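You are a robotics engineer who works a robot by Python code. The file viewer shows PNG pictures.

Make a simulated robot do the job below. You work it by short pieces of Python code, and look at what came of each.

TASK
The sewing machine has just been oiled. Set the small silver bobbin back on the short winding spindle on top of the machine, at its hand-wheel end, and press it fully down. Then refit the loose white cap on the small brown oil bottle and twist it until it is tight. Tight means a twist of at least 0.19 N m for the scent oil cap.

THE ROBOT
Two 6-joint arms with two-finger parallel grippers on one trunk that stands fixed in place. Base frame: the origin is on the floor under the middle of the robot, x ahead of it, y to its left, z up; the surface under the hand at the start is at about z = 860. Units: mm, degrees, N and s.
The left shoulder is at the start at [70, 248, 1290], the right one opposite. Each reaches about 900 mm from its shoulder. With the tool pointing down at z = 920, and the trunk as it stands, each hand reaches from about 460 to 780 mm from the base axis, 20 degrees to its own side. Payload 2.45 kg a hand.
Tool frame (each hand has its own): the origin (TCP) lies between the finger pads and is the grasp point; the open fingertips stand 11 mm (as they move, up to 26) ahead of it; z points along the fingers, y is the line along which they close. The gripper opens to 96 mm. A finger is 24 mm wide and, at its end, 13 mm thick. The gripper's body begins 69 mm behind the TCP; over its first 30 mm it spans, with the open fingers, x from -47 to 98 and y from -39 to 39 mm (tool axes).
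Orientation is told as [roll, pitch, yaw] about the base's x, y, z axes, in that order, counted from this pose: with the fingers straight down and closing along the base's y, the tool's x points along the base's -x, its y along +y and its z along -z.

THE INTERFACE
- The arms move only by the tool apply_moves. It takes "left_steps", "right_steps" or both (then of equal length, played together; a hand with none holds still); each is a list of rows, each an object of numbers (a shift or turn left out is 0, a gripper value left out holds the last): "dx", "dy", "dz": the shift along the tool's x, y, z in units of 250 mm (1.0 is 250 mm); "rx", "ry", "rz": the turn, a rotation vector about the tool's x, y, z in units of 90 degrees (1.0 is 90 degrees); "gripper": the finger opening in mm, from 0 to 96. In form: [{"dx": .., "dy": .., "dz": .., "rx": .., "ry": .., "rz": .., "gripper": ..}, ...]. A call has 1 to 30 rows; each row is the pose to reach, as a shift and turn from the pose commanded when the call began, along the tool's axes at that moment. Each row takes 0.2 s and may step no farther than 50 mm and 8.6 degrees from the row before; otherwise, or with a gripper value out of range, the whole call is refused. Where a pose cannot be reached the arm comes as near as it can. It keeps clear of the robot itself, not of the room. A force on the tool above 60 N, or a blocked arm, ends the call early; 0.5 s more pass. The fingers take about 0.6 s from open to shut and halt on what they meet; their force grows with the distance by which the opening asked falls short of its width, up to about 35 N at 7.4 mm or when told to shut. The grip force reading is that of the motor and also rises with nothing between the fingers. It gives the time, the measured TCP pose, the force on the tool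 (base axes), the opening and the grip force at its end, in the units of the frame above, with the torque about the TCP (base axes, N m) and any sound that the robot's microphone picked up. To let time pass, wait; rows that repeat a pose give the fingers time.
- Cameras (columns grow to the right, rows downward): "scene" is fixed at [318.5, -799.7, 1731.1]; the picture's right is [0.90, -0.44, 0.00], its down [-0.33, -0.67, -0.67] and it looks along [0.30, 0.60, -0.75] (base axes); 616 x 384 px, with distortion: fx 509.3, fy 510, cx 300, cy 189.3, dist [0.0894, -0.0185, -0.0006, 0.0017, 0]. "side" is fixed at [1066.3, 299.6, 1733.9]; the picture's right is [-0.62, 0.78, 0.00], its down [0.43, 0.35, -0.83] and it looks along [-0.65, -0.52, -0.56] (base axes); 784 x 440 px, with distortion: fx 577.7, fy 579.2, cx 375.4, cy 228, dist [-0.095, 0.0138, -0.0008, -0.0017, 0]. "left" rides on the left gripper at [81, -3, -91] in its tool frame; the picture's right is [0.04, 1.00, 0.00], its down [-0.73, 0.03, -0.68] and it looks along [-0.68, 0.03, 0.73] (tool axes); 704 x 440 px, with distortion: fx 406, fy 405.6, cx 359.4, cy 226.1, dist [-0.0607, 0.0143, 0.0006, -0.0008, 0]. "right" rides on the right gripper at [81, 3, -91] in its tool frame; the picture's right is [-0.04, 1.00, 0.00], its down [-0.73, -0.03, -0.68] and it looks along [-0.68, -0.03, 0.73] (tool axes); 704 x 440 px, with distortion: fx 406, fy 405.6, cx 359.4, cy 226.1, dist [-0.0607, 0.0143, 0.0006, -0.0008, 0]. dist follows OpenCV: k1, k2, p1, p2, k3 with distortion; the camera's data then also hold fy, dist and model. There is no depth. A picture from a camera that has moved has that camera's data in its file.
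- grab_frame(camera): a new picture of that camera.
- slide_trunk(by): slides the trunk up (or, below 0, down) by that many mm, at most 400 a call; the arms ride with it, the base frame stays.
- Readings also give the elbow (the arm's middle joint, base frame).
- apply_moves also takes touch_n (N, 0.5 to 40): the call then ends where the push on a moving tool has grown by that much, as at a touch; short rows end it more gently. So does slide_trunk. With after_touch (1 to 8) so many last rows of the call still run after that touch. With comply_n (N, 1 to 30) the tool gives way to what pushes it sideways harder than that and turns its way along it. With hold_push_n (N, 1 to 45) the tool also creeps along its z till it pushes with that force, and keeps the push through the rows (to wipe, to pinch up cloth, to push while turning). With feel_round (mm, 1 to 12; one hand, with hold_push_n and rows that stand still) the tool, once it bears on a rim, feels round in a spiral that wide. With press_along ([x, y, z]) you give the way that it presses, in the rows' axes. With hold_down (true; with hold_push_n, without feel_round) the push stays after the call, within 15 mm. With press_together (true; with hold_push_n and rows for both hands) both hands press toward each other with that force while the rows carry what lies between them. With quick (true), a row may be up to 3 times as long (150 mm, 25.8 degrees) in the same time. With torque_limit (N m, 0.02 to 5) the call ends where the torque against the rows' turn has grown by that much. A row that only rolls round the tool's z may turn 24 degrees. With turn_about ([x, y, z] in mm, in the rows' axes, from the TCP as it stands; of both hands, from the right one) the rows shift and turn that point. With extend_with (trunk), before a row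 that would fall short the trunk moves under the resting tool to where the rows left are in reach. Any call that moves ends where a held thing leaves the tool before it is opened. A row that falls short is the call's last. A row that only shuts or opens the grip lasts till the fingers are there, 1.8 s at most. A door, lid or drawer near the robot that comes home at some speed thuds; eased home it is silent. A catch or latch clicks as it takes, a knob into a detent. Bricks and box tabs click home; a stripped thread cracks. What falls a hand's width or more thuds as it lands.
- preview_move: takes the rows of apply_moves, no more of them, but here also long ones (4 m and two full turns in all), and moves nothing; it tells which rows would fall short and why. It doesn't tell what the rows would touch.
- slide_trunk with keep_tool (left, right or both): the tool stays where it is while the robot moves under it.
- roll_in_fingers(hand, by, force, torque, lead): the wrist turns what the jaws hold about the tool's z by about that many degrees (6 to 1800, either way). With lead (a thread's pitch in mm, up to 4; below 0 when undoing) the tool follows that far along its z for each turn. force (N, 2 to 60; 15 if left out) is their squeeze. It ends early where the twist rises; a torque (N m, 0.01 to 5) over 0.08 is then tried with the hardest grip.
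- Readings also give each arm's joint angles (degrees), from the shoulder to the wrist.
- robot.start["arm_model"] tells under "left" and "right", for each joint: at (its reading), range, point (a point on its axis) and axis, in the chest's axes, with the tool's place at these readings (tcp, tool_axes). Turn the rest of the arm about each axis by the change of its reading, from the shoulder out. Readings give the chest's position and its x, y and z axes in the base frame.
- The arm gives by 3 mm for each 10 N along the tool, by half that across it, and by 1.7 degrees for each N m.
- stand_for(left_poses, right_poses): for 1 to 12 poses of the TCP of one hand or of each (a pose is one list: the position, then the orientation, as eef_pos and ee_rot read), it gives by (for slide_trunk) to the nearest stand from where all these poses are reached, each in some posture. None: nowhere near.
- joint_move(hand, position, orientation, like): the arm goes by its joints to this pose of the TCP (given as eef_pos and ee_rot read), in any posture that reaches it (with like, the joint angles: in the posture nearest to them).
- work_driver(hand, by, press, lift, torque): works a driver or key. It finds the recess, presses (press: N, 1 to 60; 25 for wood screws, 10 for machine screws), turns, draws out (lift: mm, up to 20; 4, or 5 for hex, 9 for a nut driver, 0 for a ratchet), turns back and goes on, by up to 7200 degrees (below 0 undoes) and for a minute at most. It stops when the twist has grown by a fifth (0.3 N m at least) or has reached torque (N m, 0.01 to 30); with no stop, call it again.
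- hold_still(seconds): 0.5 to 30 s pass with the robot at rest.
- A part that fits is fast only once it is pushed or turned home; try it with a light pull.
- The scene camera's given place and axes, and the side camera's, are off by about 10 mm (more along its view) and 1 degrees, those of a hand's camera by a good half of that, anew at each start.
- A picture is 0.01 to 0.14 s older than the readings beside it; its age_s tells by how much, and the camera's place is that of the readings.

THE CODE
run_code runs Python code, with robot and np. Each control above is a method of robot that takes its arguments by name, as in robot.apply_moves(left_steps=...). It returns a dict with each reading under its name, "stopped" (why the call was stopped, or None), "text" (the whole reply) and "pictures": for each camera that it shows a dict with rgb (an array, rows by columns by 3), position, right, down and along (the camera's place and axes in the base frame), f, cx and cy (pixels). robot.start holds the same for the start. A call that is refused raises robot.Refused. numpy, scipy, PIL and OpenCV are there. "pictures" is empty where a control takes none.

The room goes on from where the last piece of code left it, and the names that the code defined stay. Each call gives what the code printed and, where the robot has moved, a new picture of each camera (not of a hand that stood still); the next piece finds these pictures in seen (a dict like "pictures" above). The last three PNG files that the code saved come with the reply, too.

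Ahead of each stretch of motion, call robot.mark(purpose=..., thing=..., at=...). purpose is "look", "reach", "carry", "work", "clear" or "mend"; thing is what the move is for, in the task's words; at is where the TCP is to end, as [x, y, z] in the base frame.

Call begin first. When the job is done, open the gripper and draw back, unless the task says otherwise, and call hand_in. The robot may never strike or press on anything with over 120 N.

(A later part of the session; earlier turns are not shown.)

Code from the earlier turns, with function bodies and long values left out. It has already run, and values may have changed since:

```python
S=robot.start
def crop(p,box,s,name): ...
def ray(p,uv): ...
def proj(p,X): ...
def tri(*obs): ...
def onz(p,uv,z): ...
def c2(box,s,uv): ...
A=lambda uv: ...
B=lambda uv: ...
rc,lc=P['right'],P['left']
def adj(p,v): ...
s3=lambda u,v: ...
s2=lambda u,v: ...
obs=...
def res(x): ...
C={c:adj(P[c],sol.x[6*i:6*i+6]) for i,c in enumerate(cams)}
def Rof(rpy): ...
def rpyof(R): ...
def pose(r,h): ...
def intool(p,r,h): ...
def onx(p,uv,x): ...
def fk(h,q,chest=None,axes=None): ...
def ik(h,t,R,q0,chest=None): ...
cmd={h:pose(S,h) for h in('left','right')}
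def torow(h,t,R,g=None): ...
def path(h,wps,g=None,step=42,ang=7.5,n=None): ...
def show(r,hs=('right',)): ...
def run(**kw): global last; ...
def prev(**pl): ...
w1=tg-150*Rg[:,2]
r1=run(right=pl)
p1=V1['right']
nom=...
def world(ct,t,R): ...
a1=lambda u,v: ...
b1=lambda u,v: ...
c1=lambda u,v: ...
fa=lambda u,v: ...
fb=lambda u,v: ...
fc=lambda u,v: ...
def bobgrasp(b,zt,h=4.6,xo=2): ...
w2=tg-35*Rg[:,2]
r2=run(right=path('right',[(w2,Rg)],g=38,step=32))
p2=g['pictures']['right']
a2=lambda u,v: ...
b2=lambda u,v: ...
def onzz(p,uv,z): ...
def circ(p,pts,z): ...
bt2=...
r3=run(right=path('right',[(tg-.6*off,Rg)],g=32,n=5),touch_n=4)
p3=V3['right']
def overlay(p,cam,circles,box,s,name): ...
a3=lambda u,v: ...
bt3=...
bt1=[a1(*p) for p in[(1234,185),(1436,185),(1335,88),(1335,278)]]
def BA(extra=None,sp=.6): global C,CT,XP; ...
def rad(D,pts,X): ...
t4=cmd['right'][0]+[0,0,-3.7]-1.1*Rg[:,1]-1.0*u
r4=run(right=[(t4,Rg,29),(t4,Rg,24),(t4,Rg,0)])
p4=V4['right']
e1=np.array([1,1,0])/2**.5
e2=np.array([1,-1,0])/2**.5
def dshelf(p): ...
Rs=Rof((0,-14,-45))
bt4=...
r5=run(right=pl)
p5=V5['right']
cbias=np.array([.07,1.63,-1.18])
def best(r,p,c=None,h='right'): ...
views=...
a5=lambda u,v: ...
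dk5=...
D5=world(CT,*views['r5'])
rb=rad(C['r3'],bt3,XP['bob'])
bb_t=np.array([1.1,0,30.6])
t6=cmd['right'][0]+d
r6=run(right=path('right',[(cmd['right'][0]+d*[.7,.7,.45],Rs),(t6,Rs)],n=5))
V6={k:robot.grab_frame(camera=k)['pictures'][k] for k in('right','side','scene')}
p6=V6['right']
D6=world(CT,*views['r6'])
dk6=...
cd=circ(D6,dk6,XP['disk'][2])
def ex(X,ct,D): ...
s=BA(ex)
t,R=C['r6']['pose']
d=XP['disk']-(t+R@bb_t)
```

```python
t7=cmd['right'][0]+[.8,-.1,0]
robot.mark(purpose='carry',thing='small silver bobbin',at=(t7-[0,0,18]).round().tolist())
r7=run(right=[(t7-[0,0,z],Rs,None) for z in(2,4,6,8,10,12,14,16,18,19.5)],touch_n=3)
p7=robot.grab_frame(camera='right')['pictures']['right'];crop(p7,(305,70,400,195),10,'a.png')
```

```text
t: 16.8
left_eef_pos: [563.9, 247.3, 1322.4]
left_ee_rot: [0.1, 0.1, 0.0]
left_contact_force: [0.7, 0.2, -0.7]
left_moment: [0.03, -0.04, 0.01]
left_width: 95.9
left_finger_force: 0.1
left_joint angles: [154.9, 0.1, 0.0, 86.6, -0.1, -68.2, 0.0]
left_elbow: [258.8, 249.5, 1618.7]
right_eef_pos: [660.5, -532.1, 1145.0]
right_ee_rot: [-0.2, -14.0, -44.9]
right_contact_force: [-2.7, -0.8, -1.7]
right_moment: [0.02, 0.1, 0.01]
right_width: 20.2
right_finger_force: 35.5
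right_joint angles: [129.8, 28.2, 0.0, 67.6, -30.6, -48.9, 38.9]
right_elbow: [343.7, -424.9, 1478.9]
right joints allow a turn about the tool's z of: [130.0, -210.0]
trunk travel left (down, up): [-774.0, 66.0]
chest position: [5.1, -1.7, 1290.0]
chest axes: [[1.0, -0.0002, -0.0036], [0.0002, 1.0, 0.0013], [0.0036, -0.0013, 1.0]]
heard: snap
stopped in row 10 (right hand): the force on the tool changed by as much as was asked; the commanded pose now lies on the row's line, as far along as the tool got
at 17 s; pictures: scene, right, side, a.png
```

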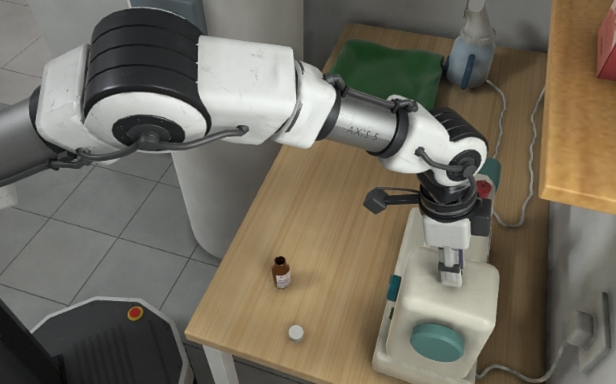

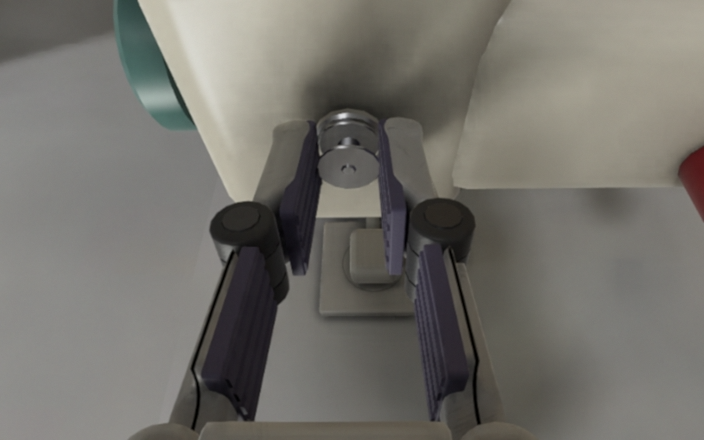

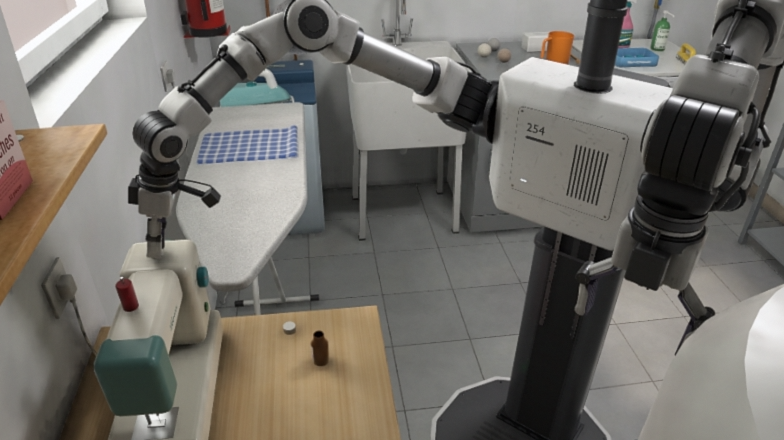

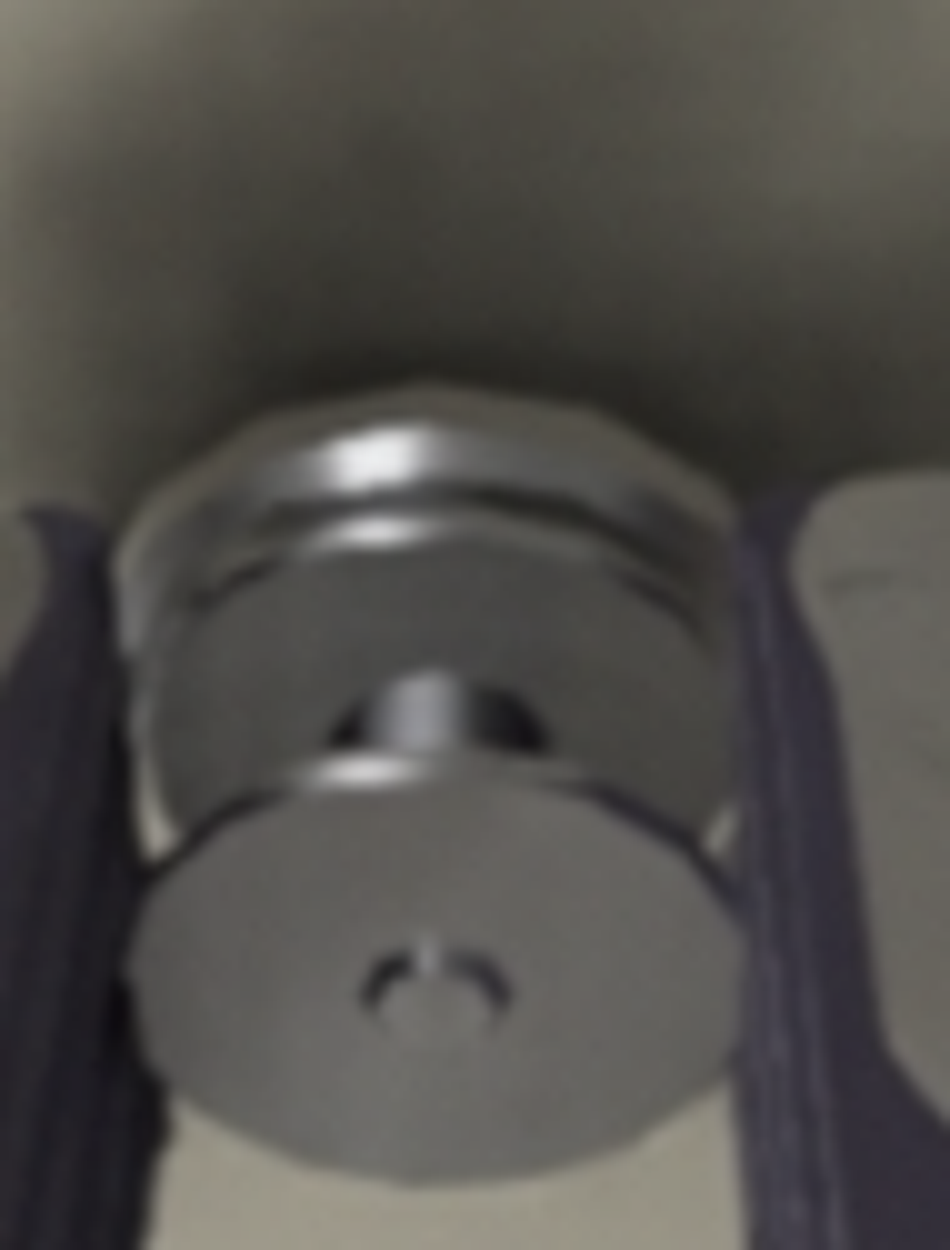

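```python
cmd['right']=(np.array([t7[0],t7[1],1145.0]),Rs)
dn=(Rs.T@[0,0,-1]).tolist()
robot.mark(purpose='work',thing='small silver bobbin',at=[661,-532,1144])
r8=run(right=[(*cmd['right'],None)]*5,hold_push_n=10,press_along=dn)
p8=robot.grab_frame(camera='right')['pictures']['right'];crop(p8,(305,70,400,195),10,'a.png')
```

```text
t: 17.9
left_eef_pos: [562.9, 247.8, 1321.7]
left_ee_rot: [0.0, 0.1, 0.0]
left_contact_force: [-0.1, -0.5, -0.8]
left_mean force: [-0.07, 0.13, 0.16]
left_moment: [0.01, -0.04, 0.02]
left_width: 95.9
left_finger_force: 0.1
left_joint angles: [154.7, 0.0, 0.0, 86.4, 0.0, -68.2, 0.0]
left_elbow: [257.5, 248.5, 1617.3]
right_eef_pos: [660.3, -531.9, 1144.9]
right_ee_rot: [-0.1, -14.4, -44.9]
right_contact_force: [-3.3, -2.7, 11.4]
right_mean force: [-2.85, -2.4, 8.75]
right_moment: [-0.06, 0.09, -0.04]
right_width: 20.2
right_finger_force: 34.7
right_joint angles: [129.5, 28.1, 0.0, 67.5, -30.8, -48.5, 39.1]
right_elbow: [346.9, -426.7, 1474.9]
right joints allow a turn about the tool's z of: [130.0, -210.0]
trunk travel left (down, up): [-774.0, 66.0]
chest position: [3.5, -0.5, 1289.0]
chest axes: [[1.0, -0.0001, -0.0021], [0.0001, 1.0, 0.0005], [0.0021, -0.0005, 1.0]]
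at 18 s; pictures: scene, side, a.png
```

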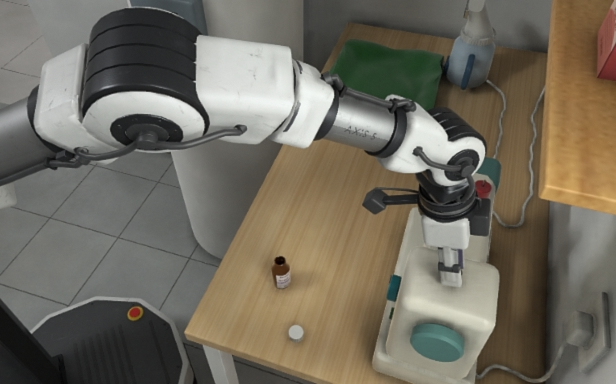

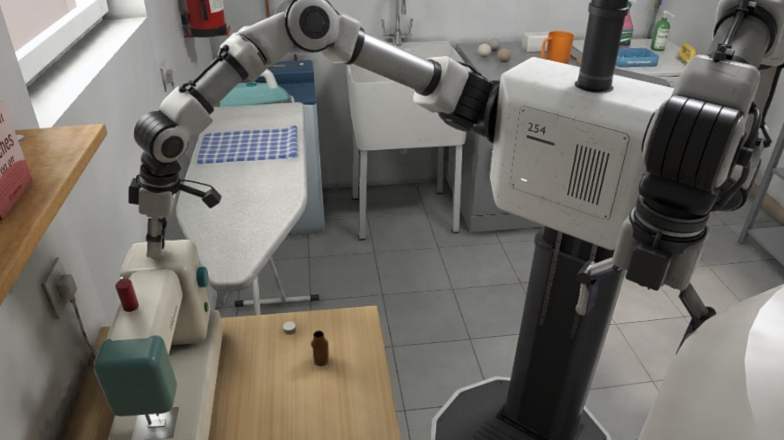

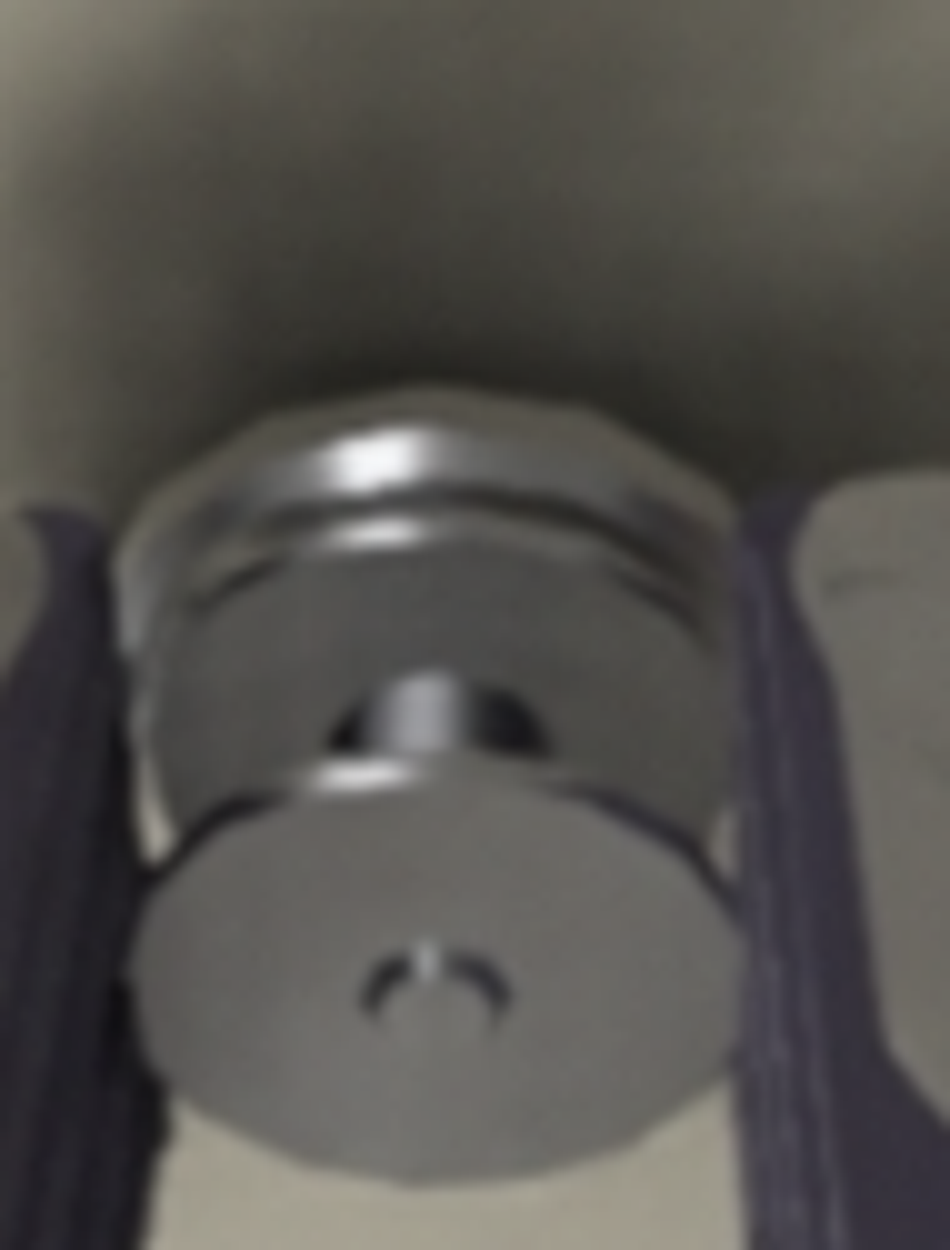

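```python
robot.mark(purpose='work',thing='small silver bobbin',at=[660,-532,1145])
r9=run(right=[(*cmd['right'],None)]*5,hold_push_n=2,press_along=(Rs.T@[0,0,1]).tolist())
p9=robot.grab_frame(camera='right')['pictures']['right'];crop(p9,(305,70,400,195),8,'a.png')
pL=robot.grab_frame(camera='left')['pictures']['left'];crop(pL,(0,0,704,440),2,'b.png')
```

```text
t: 19.4
left_eef_pos: [564.1, 246.7, 1322.3]
left_ee_rot: [0.1, 0.1, 0.0]
left_contact_force: [-0.6, 0.5, 0.6]
left_mean force: [-0.01, 0.08, -0.03]
left_moment: [-0.01, -0.02, -0.01]
left_width: 95.9
left_finger_force: 0.1
left_joint angles: [155.0, 0.0, 0.0, 86.7, 0.0, -68.2, 0.0]
left_elbow: [255.5, 249.2, 1620.8]
right_eef_pos: [661.2, -532.8, 1151.4]
right_ee_rot: [0.0, -14.1, -44.9]
right_contact_force: [0.3, -0.5, -0.9]
right_mean force: [-1.34, -0.22, 1.19]
right_moment: [0.02, 0.0, -0.02]
right_width: 20.2
right_finger_force: 35.1
right_joint angles: [130.5, 28.2, 0.0, 67.7, -30.7, -49.2, 38.9]
right_elbow: [342.3, -426.8, 1483.2]
right joints allow a turn about the tool's z of: [130.0, -210.0]
trunk travel left (down, up): [-774.0, 66.0]
chest position: [5.3, -1.5, 1289.3]
chest axes: [[1.0, 0.0, -0.0043], [0.0, 1.0, 0.0011], [0.0043, -0.0011, 1.0]]
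heard: pop
at 19 s; pictures: scene, right, side, a.png, b.png
```

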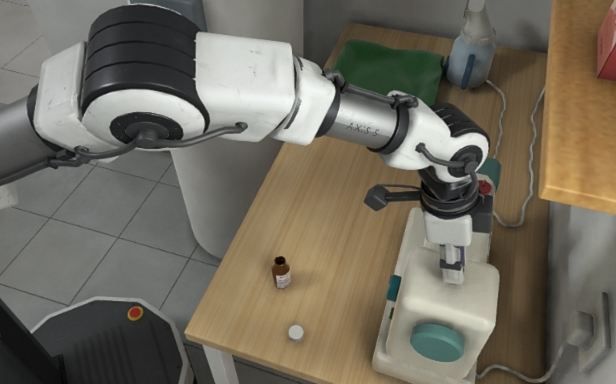

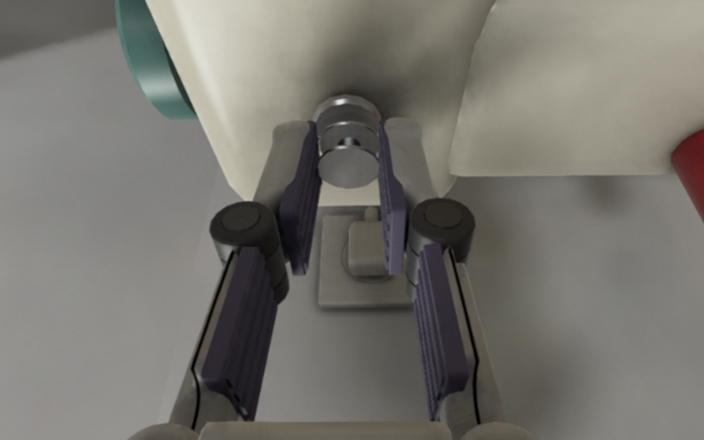

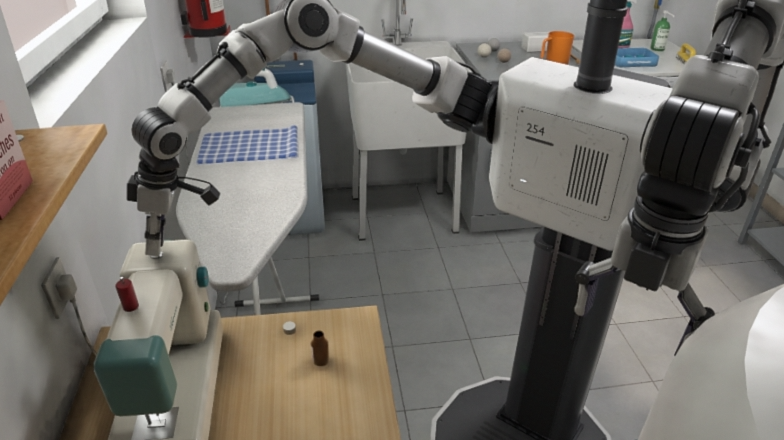

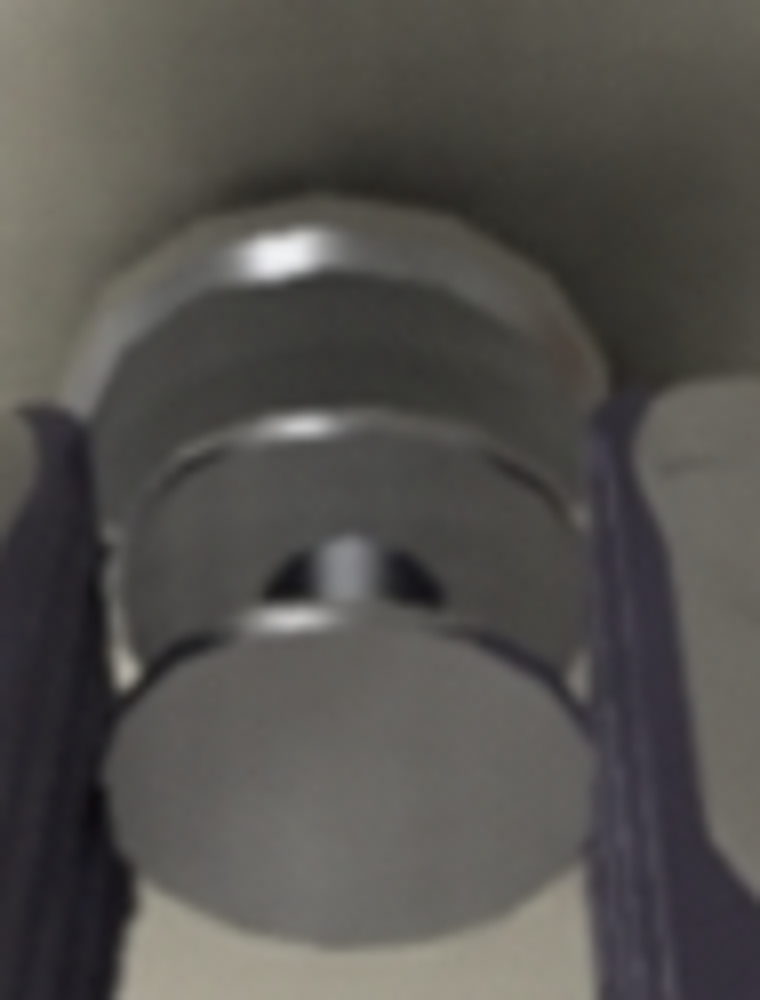

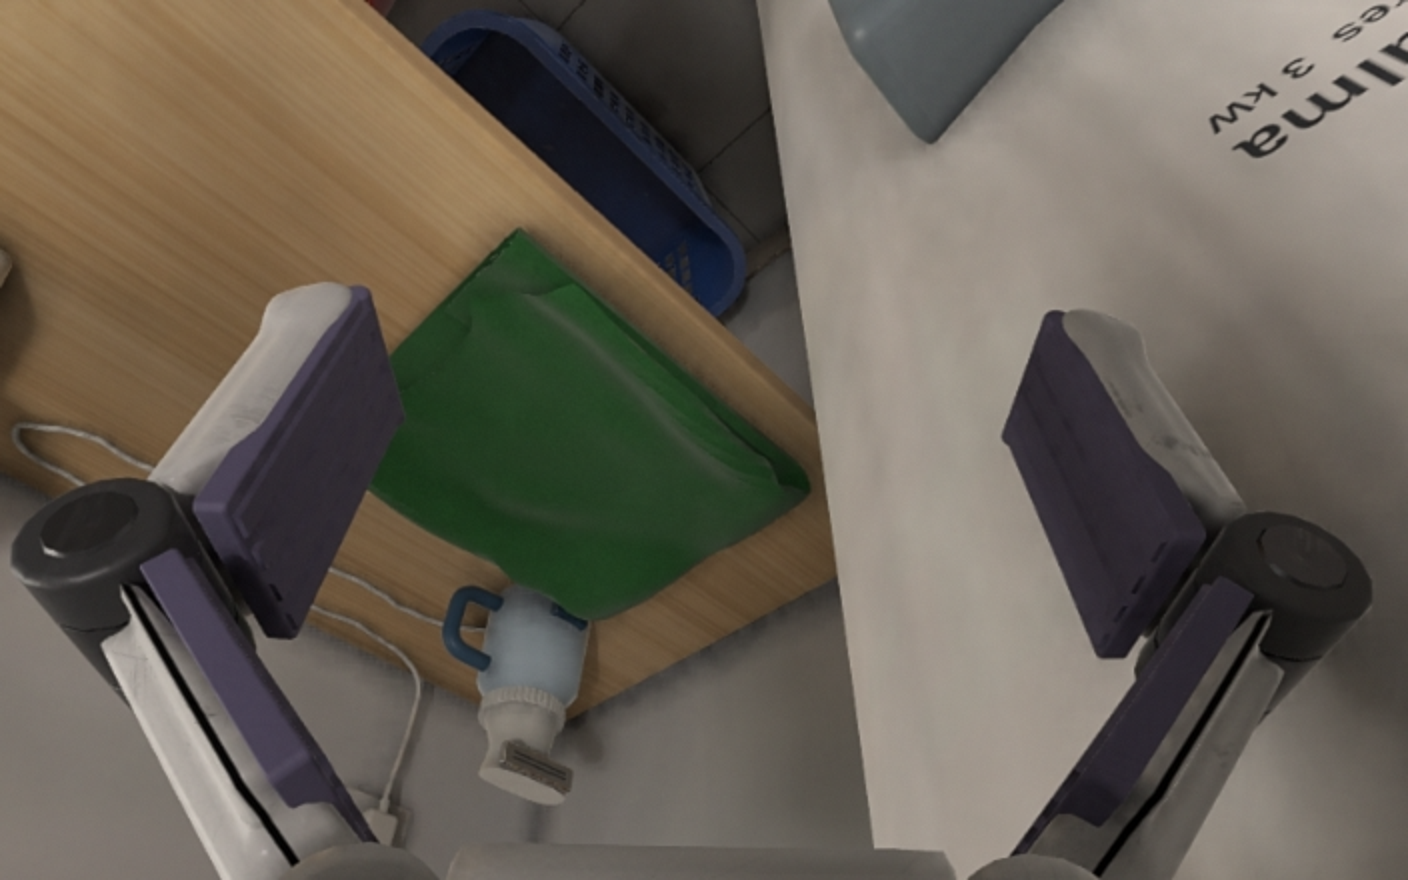

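```python
t10=cmd['right'][0]+[-.4,.3,10]
robot.mark(purpose='mend',thing='small silver bobbin',at=t10.round().tolist())
r10=run(right=path('right',[(t10,Rs)],n=3))
robot.mark(purpose='work',thing='small silver bobbin',at=[660,-532,1145])
r11=run(right=[(t10-[0,0,z],Rs,None) for z in(2.5,5,8,11,13.5,15.5,17,18,19)],touch_n=5)
p11=robot.grab_frame(camera='right')['pictures']['right'];crop(p11,(305,70,400,195),8,'a.png')
```

```text
t: 20.3
left_eef_pos: [563.7, 247.0, 1322.4]
left_ee_rot: [0.0, 0.1, 0.0]
left_contact_force: [0.0, -0.2, 0.1]
left_moment: [-0.02, 0.0, -0.01]
left_width: 95.9
left_finger_force: 0.1
left_joint angles: [155.0, 0.0, 0.0, 86.7, 0.0, -68.2, 0.0]
left_elbow: [256.1, 250.8, 1616.7]
right_eef_pos: [660.1, -532.5, 1162.4]
right_ee_rot: [0.0, -14.1, -44.9]
right_contact_force: [0.1, 0.2, 0.2]
right_moment: [0.01, -0.02, -0.02]
right_width: 20.2
right_finger_force: 35.1
right_joint angles: [131.5, 28.1, 0.0, 67.6, -30.7, -50.3, 38.8]
right_elbow: [336.3, -427.2, 1485.0]
right joints allow a turn about the tool's z of: [130.0, -210.0]
trunk travel left (down, up): [-774.0, 66.0]
chest position: [4.9, -1.4, 1289.3]
chest axes: [[1.0, 0.0, -0.004], [0.0, 1.0, 0.001], [0.004, -0.001, 1.0]]
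t: 22.6
left_eef_pos: [563.6, 246.6, 1322.4]
left_ee_rot: [0.1, 0.1, 0.0]
left_contact_force: [0.1, 0.3, 0.0]
left_moment: [0.0, 0.0, 0.01]
left_width: 95.9
left_finger_force: 0.1
left_joint angles: [154.9, 0.1, 0.0, 86.6, -0.1, -68.2, 0.0]
left_elbow: [258.5, 248.4, 1615.3]
right_eef_pos: [659.7, -532.9, 1145.3]
right_ee_rot: [-0.1, -14.1, -44.9]
right_contact_force: [-1.7, -1.8, 0.3]
right_moment: [-0.07, 0.01, -0.03]
right_width: 20.2
right_finger_force: 35.4
right_joint angles: [129.9, 28.2, 0.0, 67.9, -30.9, -48.6, 39.2]
right_elbow: [347.6, -426.5, 1479.0]
right joints allow a turn about the tool's z of: [130.0, -210.0]
trunk travel left (down, up): [-774.0, 66.0]
chest position: [5.0, -1.0, 1289.6]
chest axes: [[1.0, -0.0002, -0.0036], [0.0002, 1.0, 0.0014], [0.0036, -0.0014, 1.0]]
heard: snap
stopped in row 9 (right hand): the force on the tool changed by as much as was asked; the commanded pose now lies on the row's line, as far along as the tool got
at 23 s; pictures: scene, right, side, a.png
```

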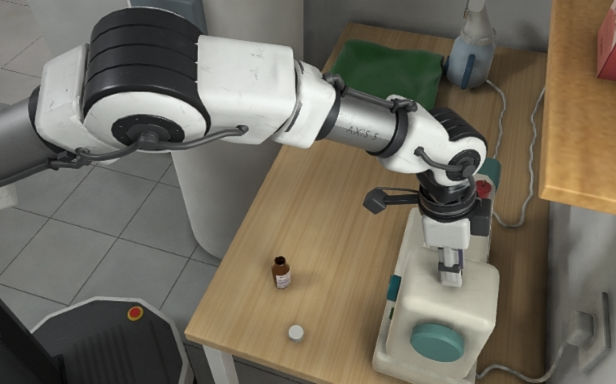

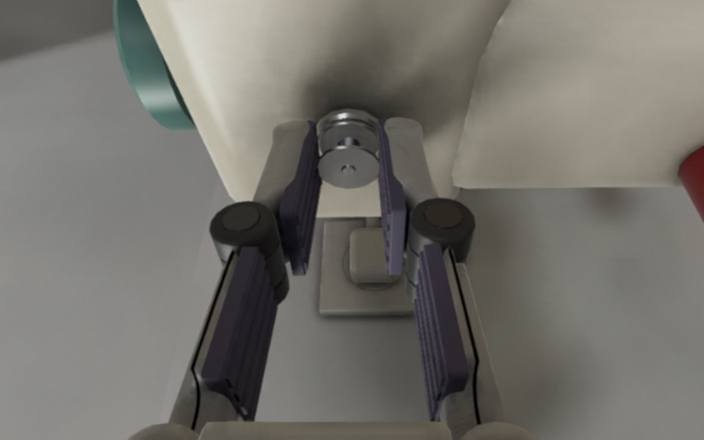

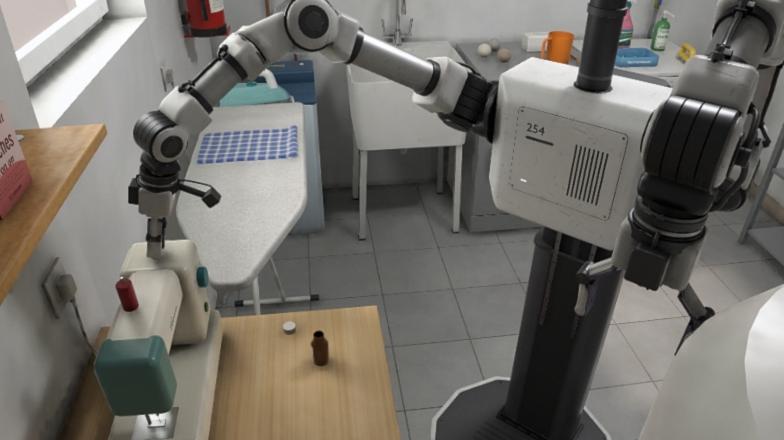

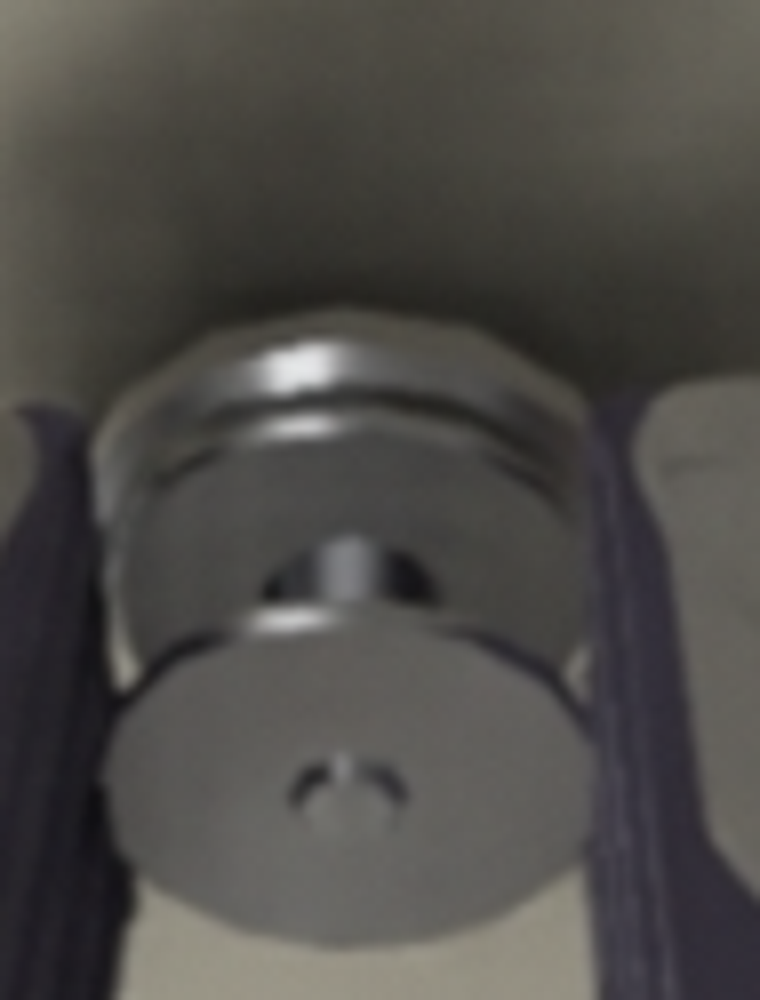

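```python
t11=np.array([t10[0]-.4,t10[1]-.2,1145.2]);cmd['right']=(t11,Rs)
robot.mark(purpose='work',thing='small silver bobbin',at=t11.round().tolist())
r12=run(right=[(t11+[-.2,-.2,z],Rs,None) for z in(-1.5,-2.6,-2.4,-.8,.3,.6,.6,.6)])
```

```text
t: 24.3
left_eef_pos: [563.8, 246.6, 1322.4]
left_ee_rot: [0.1, 0.1, 0.0]
left_contact_force: [0.1, 0.5, 0.5]
left_mean force: [0.39, -0.09, -0.04]
left_moment: [-0.01, -0.02, 0.01]
left_width: 95.9
left_finger_force: 0.1
left_joint angles: [154.9, 0.1, 0.0, 86.7, -0.1, -68.2, 0.0]
left_elbow: [257.2, 249.2, 1618.6]
right_eef_pos: [659.7, -532.9, 1145.3]
right_ee_rot: [-0.1, -14.1, -44.9]
right_contact_force: [-1.1, -2.5, -2.0]
right_mean force: [-1.15, -1.58, -1.09]
right_moment: [-0.03, 0.01, -0.03]
right_width: 20.2
right_finger_force: 34.8
right_joint angles: [130.1, 28.3, 0.0, 68.1, -31.0, -48.5, 39.3]
right_elbow: [343.1, -426.6, 1478.7]
right joints allow a turn about the tool's z of: [130.0, -210.0]
trunk travel left (down, up): [-774.0, 66.0]
chest position: [5.2, -1.6, 1290.0]
chest axes: [[1.0, 0.0, -0.004], [0.0, 1.0, 0.0015], [0.004, -0.0015, 1.0]]
at 24 s; pictures: scene, side
```

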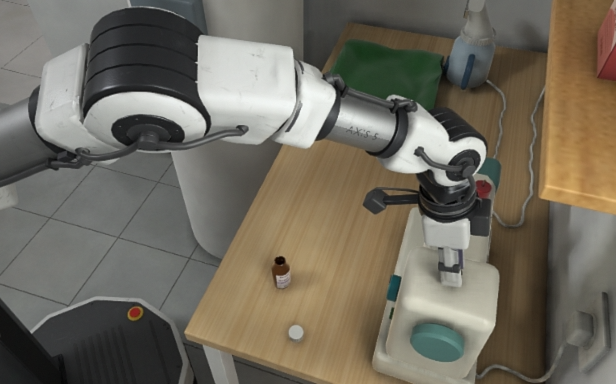

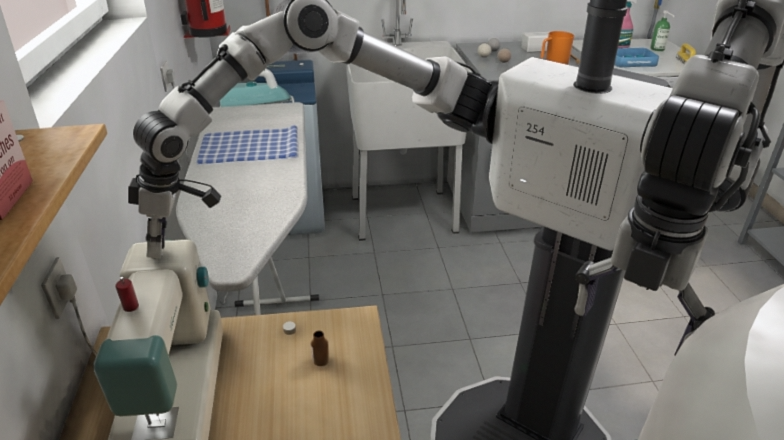

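```python
t12=cmd['right'][0]-[0,0,.5];t13=t12+[0,0,32]-e2*18
robot.mark(purpose='clear',thing='small silver bobbin',at=t13.round().tolist())
r13=run(right=[(t12,Rs,30),(t12,Rs,42),(t12+[0,0,5],Rs,46),(t12+[0,0,17]-e2*4,Rs,46),(t13,Rs,46)])
p13=robot.grab_frame(camera='right')['pictures']['right'];crop(p13,(305,60,400,185),8,'a.png')
for az in(-45,-70,-90):
  for ps in(15,30):
    z=np.array([np.cos(np.radians(az))*np.cos(np.radians(ps)),np.sin(np.radians(az))*np.cos(np.radians(ps)),-np.sin(np.radians(ps))])
    x=np.array([0,0,1.])-z*z[2];x/=np.linalg.norm(x);R=np.c_[x,np.cross(z,x),z]
    t=np.array([503,-295,892])-12*z
    print(az,ps,robot.stand_for(left_poses=[list(map(float,np.r_[t,rpyof(R)]))])['text'])
```

```text
t: 26.4
left_eef_pos: [564.6, 246.6, 1321.9]
left_ee_rot: [0.1, 0.2, 0.0]
left_contact_force: [-0.1, -0.2, -0.1]
left_moment: [0.0, 0.02, 0.01]
left_width: 95.9
left_finger_force: 0.2
left_joint angles: [154.9, 0.0, 0.0, 86.6, 0.0, -68.2, 0.0]
left_elbow: [258.6, 248.7, 1617.2]
right_eef_pos: [649.1, -517.7, 1177.9]
right_ee_rot: [-0.2, -13.9, -44.8]
right_contact_force: [0.3, 0.3, -0.3]
right_moment: [-0.02, -0.02, 0.02]
right_width: 45.9
right_finger_force: 0.0
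right_joint angles: [135.2, 27.7, 0.0, 71.8, -32.5, -50.7, 41.3]
right_elbow: [325.0, -422.2, 1505.2]
right joints allow a turn about the tool's z of: [130.0, -210.0]
trunk travel left (down, up): [-774.0, 66.0]
chest position: [5.6, -1.3, 1290.0]
chest axes: [[1.0, 0.0, -0.0044], [0.0, 1.0, 0.0012], [0.0044, -0.0012, 1.0]]
-45 15 by: None
-45 30 by: None
-70 15 by: None
-70 30 by: None
-90 15 by: None
-90 30 by: None
at 26 s; pictures: scene, right, side, a.png
```

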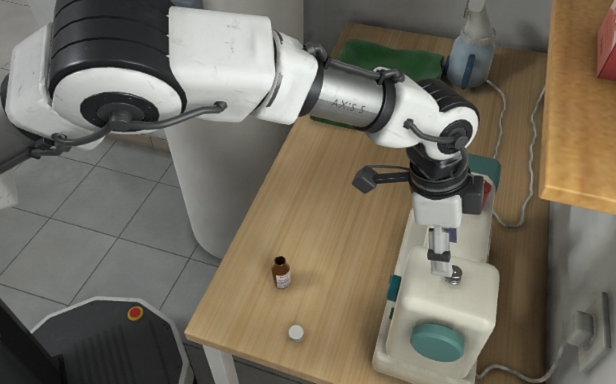

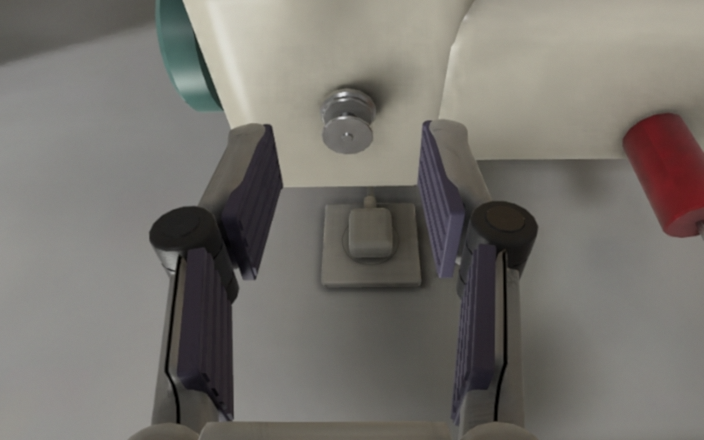

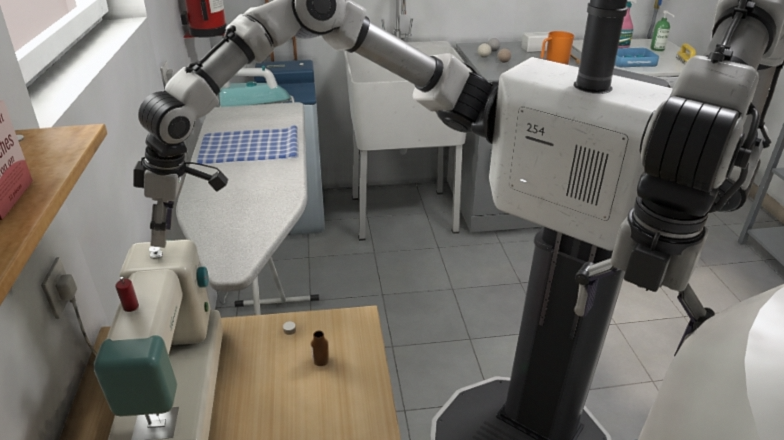

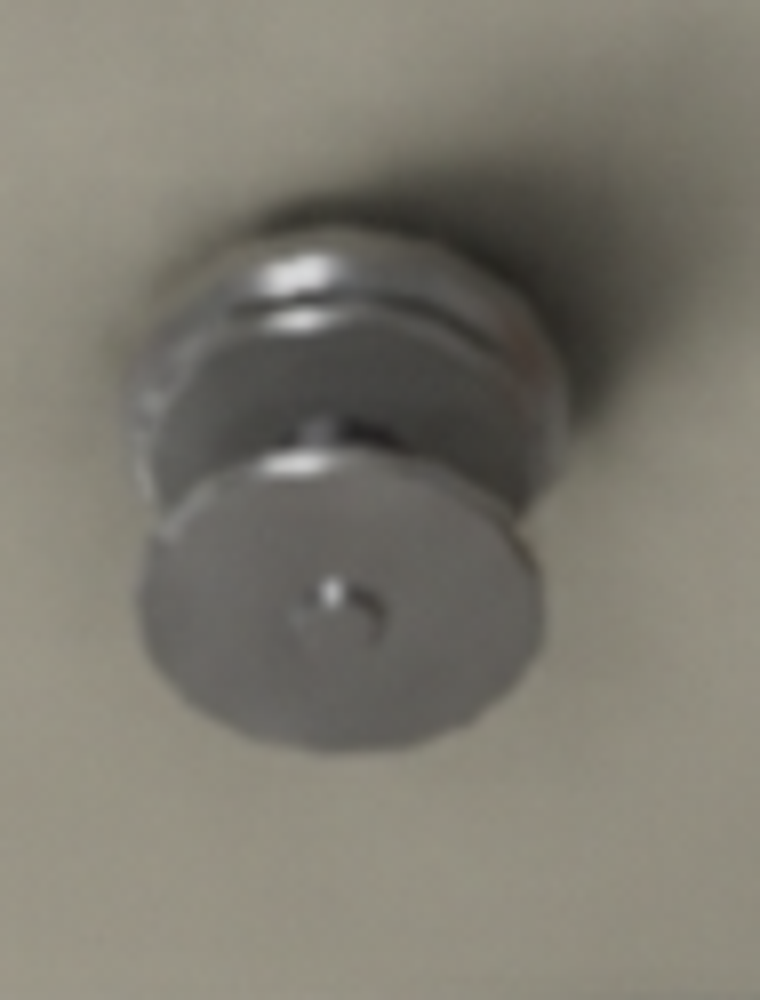

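```python
cap=XP['cap'].copy();Rc=Rof((0,0,80))
cmd['right']=((cmd['right'][0]+pose(r13,'right')[0])/2,Rs)
h14=np.array([cap[0],cap[1],925.])
pl=path('right',[(np.array([585,-465,1185.]),Rof((0,-11,-22))),(np.array([505,-415,1105.]),Rof((0,-5,22))),(np.array([cap[0]+1,cap[1],1000.]),Rof((0,-1,60))),(h14,Rc)],step=40,ang=7.8)
q=r13['right_joint angles']
for t,R,_ in pl:
    q,e=ik('right',t,R,q);pts=fk('right',q)[2]
    print(t.round(0),q.round(0),'shelf',round(dshelf(pts[5])),'to machine front',round(767-t@e2))
prev(right=pl)
for yaw in(80,120,165,0,-150):
    q,e=ik('right',np.array([503,-295,955.]),Rof((0,0,yaw)),q if yaw>0 else np.r_[q[:6],14-yaw]);print(yaw,q.round(0),e)
```

```text
[ 640. -512. 1180.] [136.  28.   0.  74. -33. -50.  39.] shelf 128 to machine front -47
[ 629. -502. 1182.] [138.  28.   0.  77. -33. -49.  37.] shelf 141 to machine front -33
[ 616. -491. 1184.] [141.  29.   0.  82. -35. -48.  34.] shelf 156 to machine front -16
[ 602. -479. 1186.] [144.  29.   0.  86. -35. -47.  31.] shelf 172 to machine front 3
[ 586. -466. 1185.] [146.  30.   0.  91. -36. -45.  27.] shelf 187 to machine front 23
[ 570. -454. 1181.] [148.  31.   0.  95. -38. -44.  22.] shelf 202 to machine front 43
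[ 555. -443. 1172.] [149.  32.   0.  99. -39. -43.  18.] shelf 215 to machine front 61
[ 541. -434. 1160.] [149.  32.   0. 102. -40. -41.  12.] shelf 226 to machine front 78
[ 527. -426. 1144.] [149.  33.   0. 105. -42. -40.   7.] shelf 235 to machine front 93
[ 516. -420. 1126.] [148.  34.   0. 107. -43. -38.   1.] shelf 243 to machine front 105
[ 506. -415. 1107.] [146.  35.   0. 109. -45. -37.  -6.] shelf 248 to machine front 116
[ 498. -412. 1088.] [144.  35.   0. 110. -47. -35. -12.] shelf 256 to machine front 123
[ 492. -410. 1069.] [142.  35.   0. 111. -48. -33. -17.] shelf 263 to machine front 129
[ 487. -409. 1049.] [139.  35.   0. 111. -50. -31. -23.] shelf 270 to machine front 133
[ 484. -408. 1030.] [136.  34.   0. 111. -51. -29. -29.] shelf 278 to machine front 136
[ 482. -408. 1009.] [133.  33.   0. 110. -52. -27. -34.] shelf 286 to machine front 138
[ 481. -408.  989.] [130.  33.   0. 109. -53. -25. -39.] shelf 296 to machine front 138
[ 481. -408.  969.] [127.  32.   0. 108. -53. -22. -44.] shelf 306 to machine front 139
[ 480. -408.  951.] [124.  31.   0. 107. -54. -20. -48.] shelf 316 to machine front 139
[ 481. -408.  936.] [121.  30.   0. 106. -54. -19. -51.] shelf 324 to machine front 139
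[ 481. -408.  925.] [119.  30.   0. 106. -54. -17. -54.] shelf 331 to machine front 139
every row is in reach
80 [122.   9.   0. 109. -20. -13. -68.] 3.7424287417047343e-13
120 [ 122.    9.    0.  109.  -20.  -13. -108.] 2.924625453502947e-13
165 [ 122.    9.    0.  109.  -20.  -13. -153.] 3.194095836769266e-13
0 [122.   9.   0. 109. -20. -13.  12.] 2.7276501466057815e-13
-150 [122.   9.   0. 109. -20. -13. 162.] 2.07821088933975e-13
at 26 s; pictures: scene, side
```

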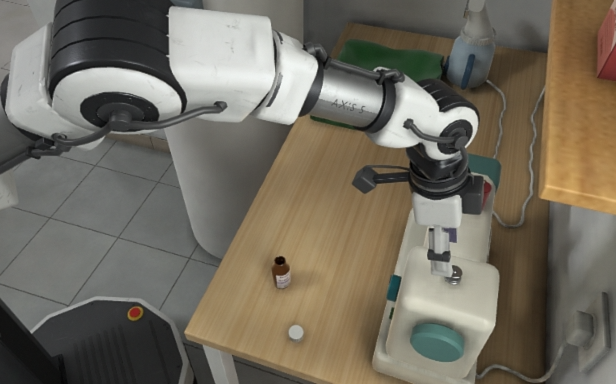

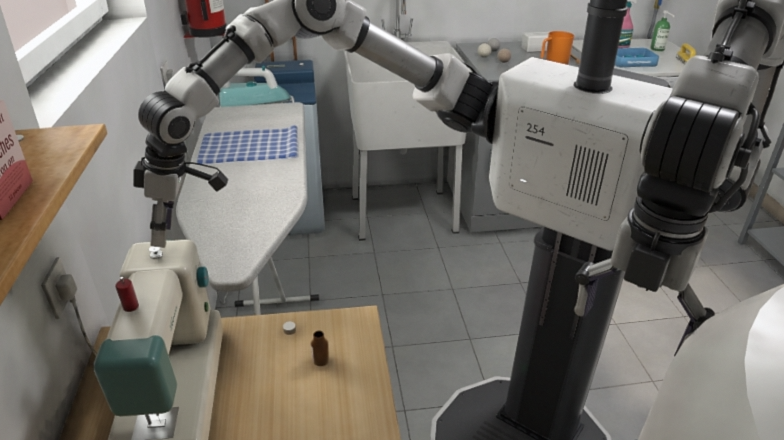

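```python
robot.mark(purpose='reach',thing='loose white cap',at=[480,-408,889])
r14=run(right=pl)
V14={k:robot.grab_frame(camera=k)['pictures'][k] for k in('right','side','scene')};p14=V14['right']
views['r14']=best(r14,p14,h14);D14=world(CT,*views['r14'])
overlay(p14,D14,[(cap,13)],(300,60,400,160),10,'a.png');overlay(p14,D14,[(XP['mouth'],10.7),(XP['mouth']-[0,0,73.5],15.5)],(280,230,430,430),6,'b.png')
```

```text
t: 31.0
left_eef_pos: [564.3, 247.1, 1322.0]
left_ee_rot: [0.1, 0.1, 0.0]
left_contact_force: [-0.4, -0.5, 1.1]
left_moment: [-0.02, 0.03, -0.01]
left_width: 95.9
left_finger_force: 0.2
left_joint angles: [154.9, 0.0, 0.0, 86.6, 0.0, -68.2, 0.0]
left_elbow: [256.9, 247.8, 1617.5]
right_eef_pos: [481.9, -405.3, 923.5]
right_ee_rot: [0.0, -0.3, 80.0]
right_contact_force: [0.5, -1.0, -0.3]
right_moment: [0.0, -0.01, 0.02]
right_width: 45.9
right_finger_force: 0.1
right_joint angles: [119.9, 30.1, 0.0, 106.5, -55.8, -17.1, -52.2]
right_elbow: [367.7, -436.6, 1424.9]
right joints allow a turn about the tool's z of: [220.0, -120.0]
trunk travel left (down, up): [-774.0, 66.0]
chest position: [5.4, -0.3, 1290.0]
chest axes: [[1.0, -0.0001, -0.0042], [0.0001, 1.0, 0.0007], [0.0042, -0.0007, 1.0]]
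read [ 481.9 -405.3  923.5] cam [ 482.  -407.   924.6] cmd [ 480.5 -407.9  925. ]
at 31 s; pictures: scene, right, side, a.png, b.png
```

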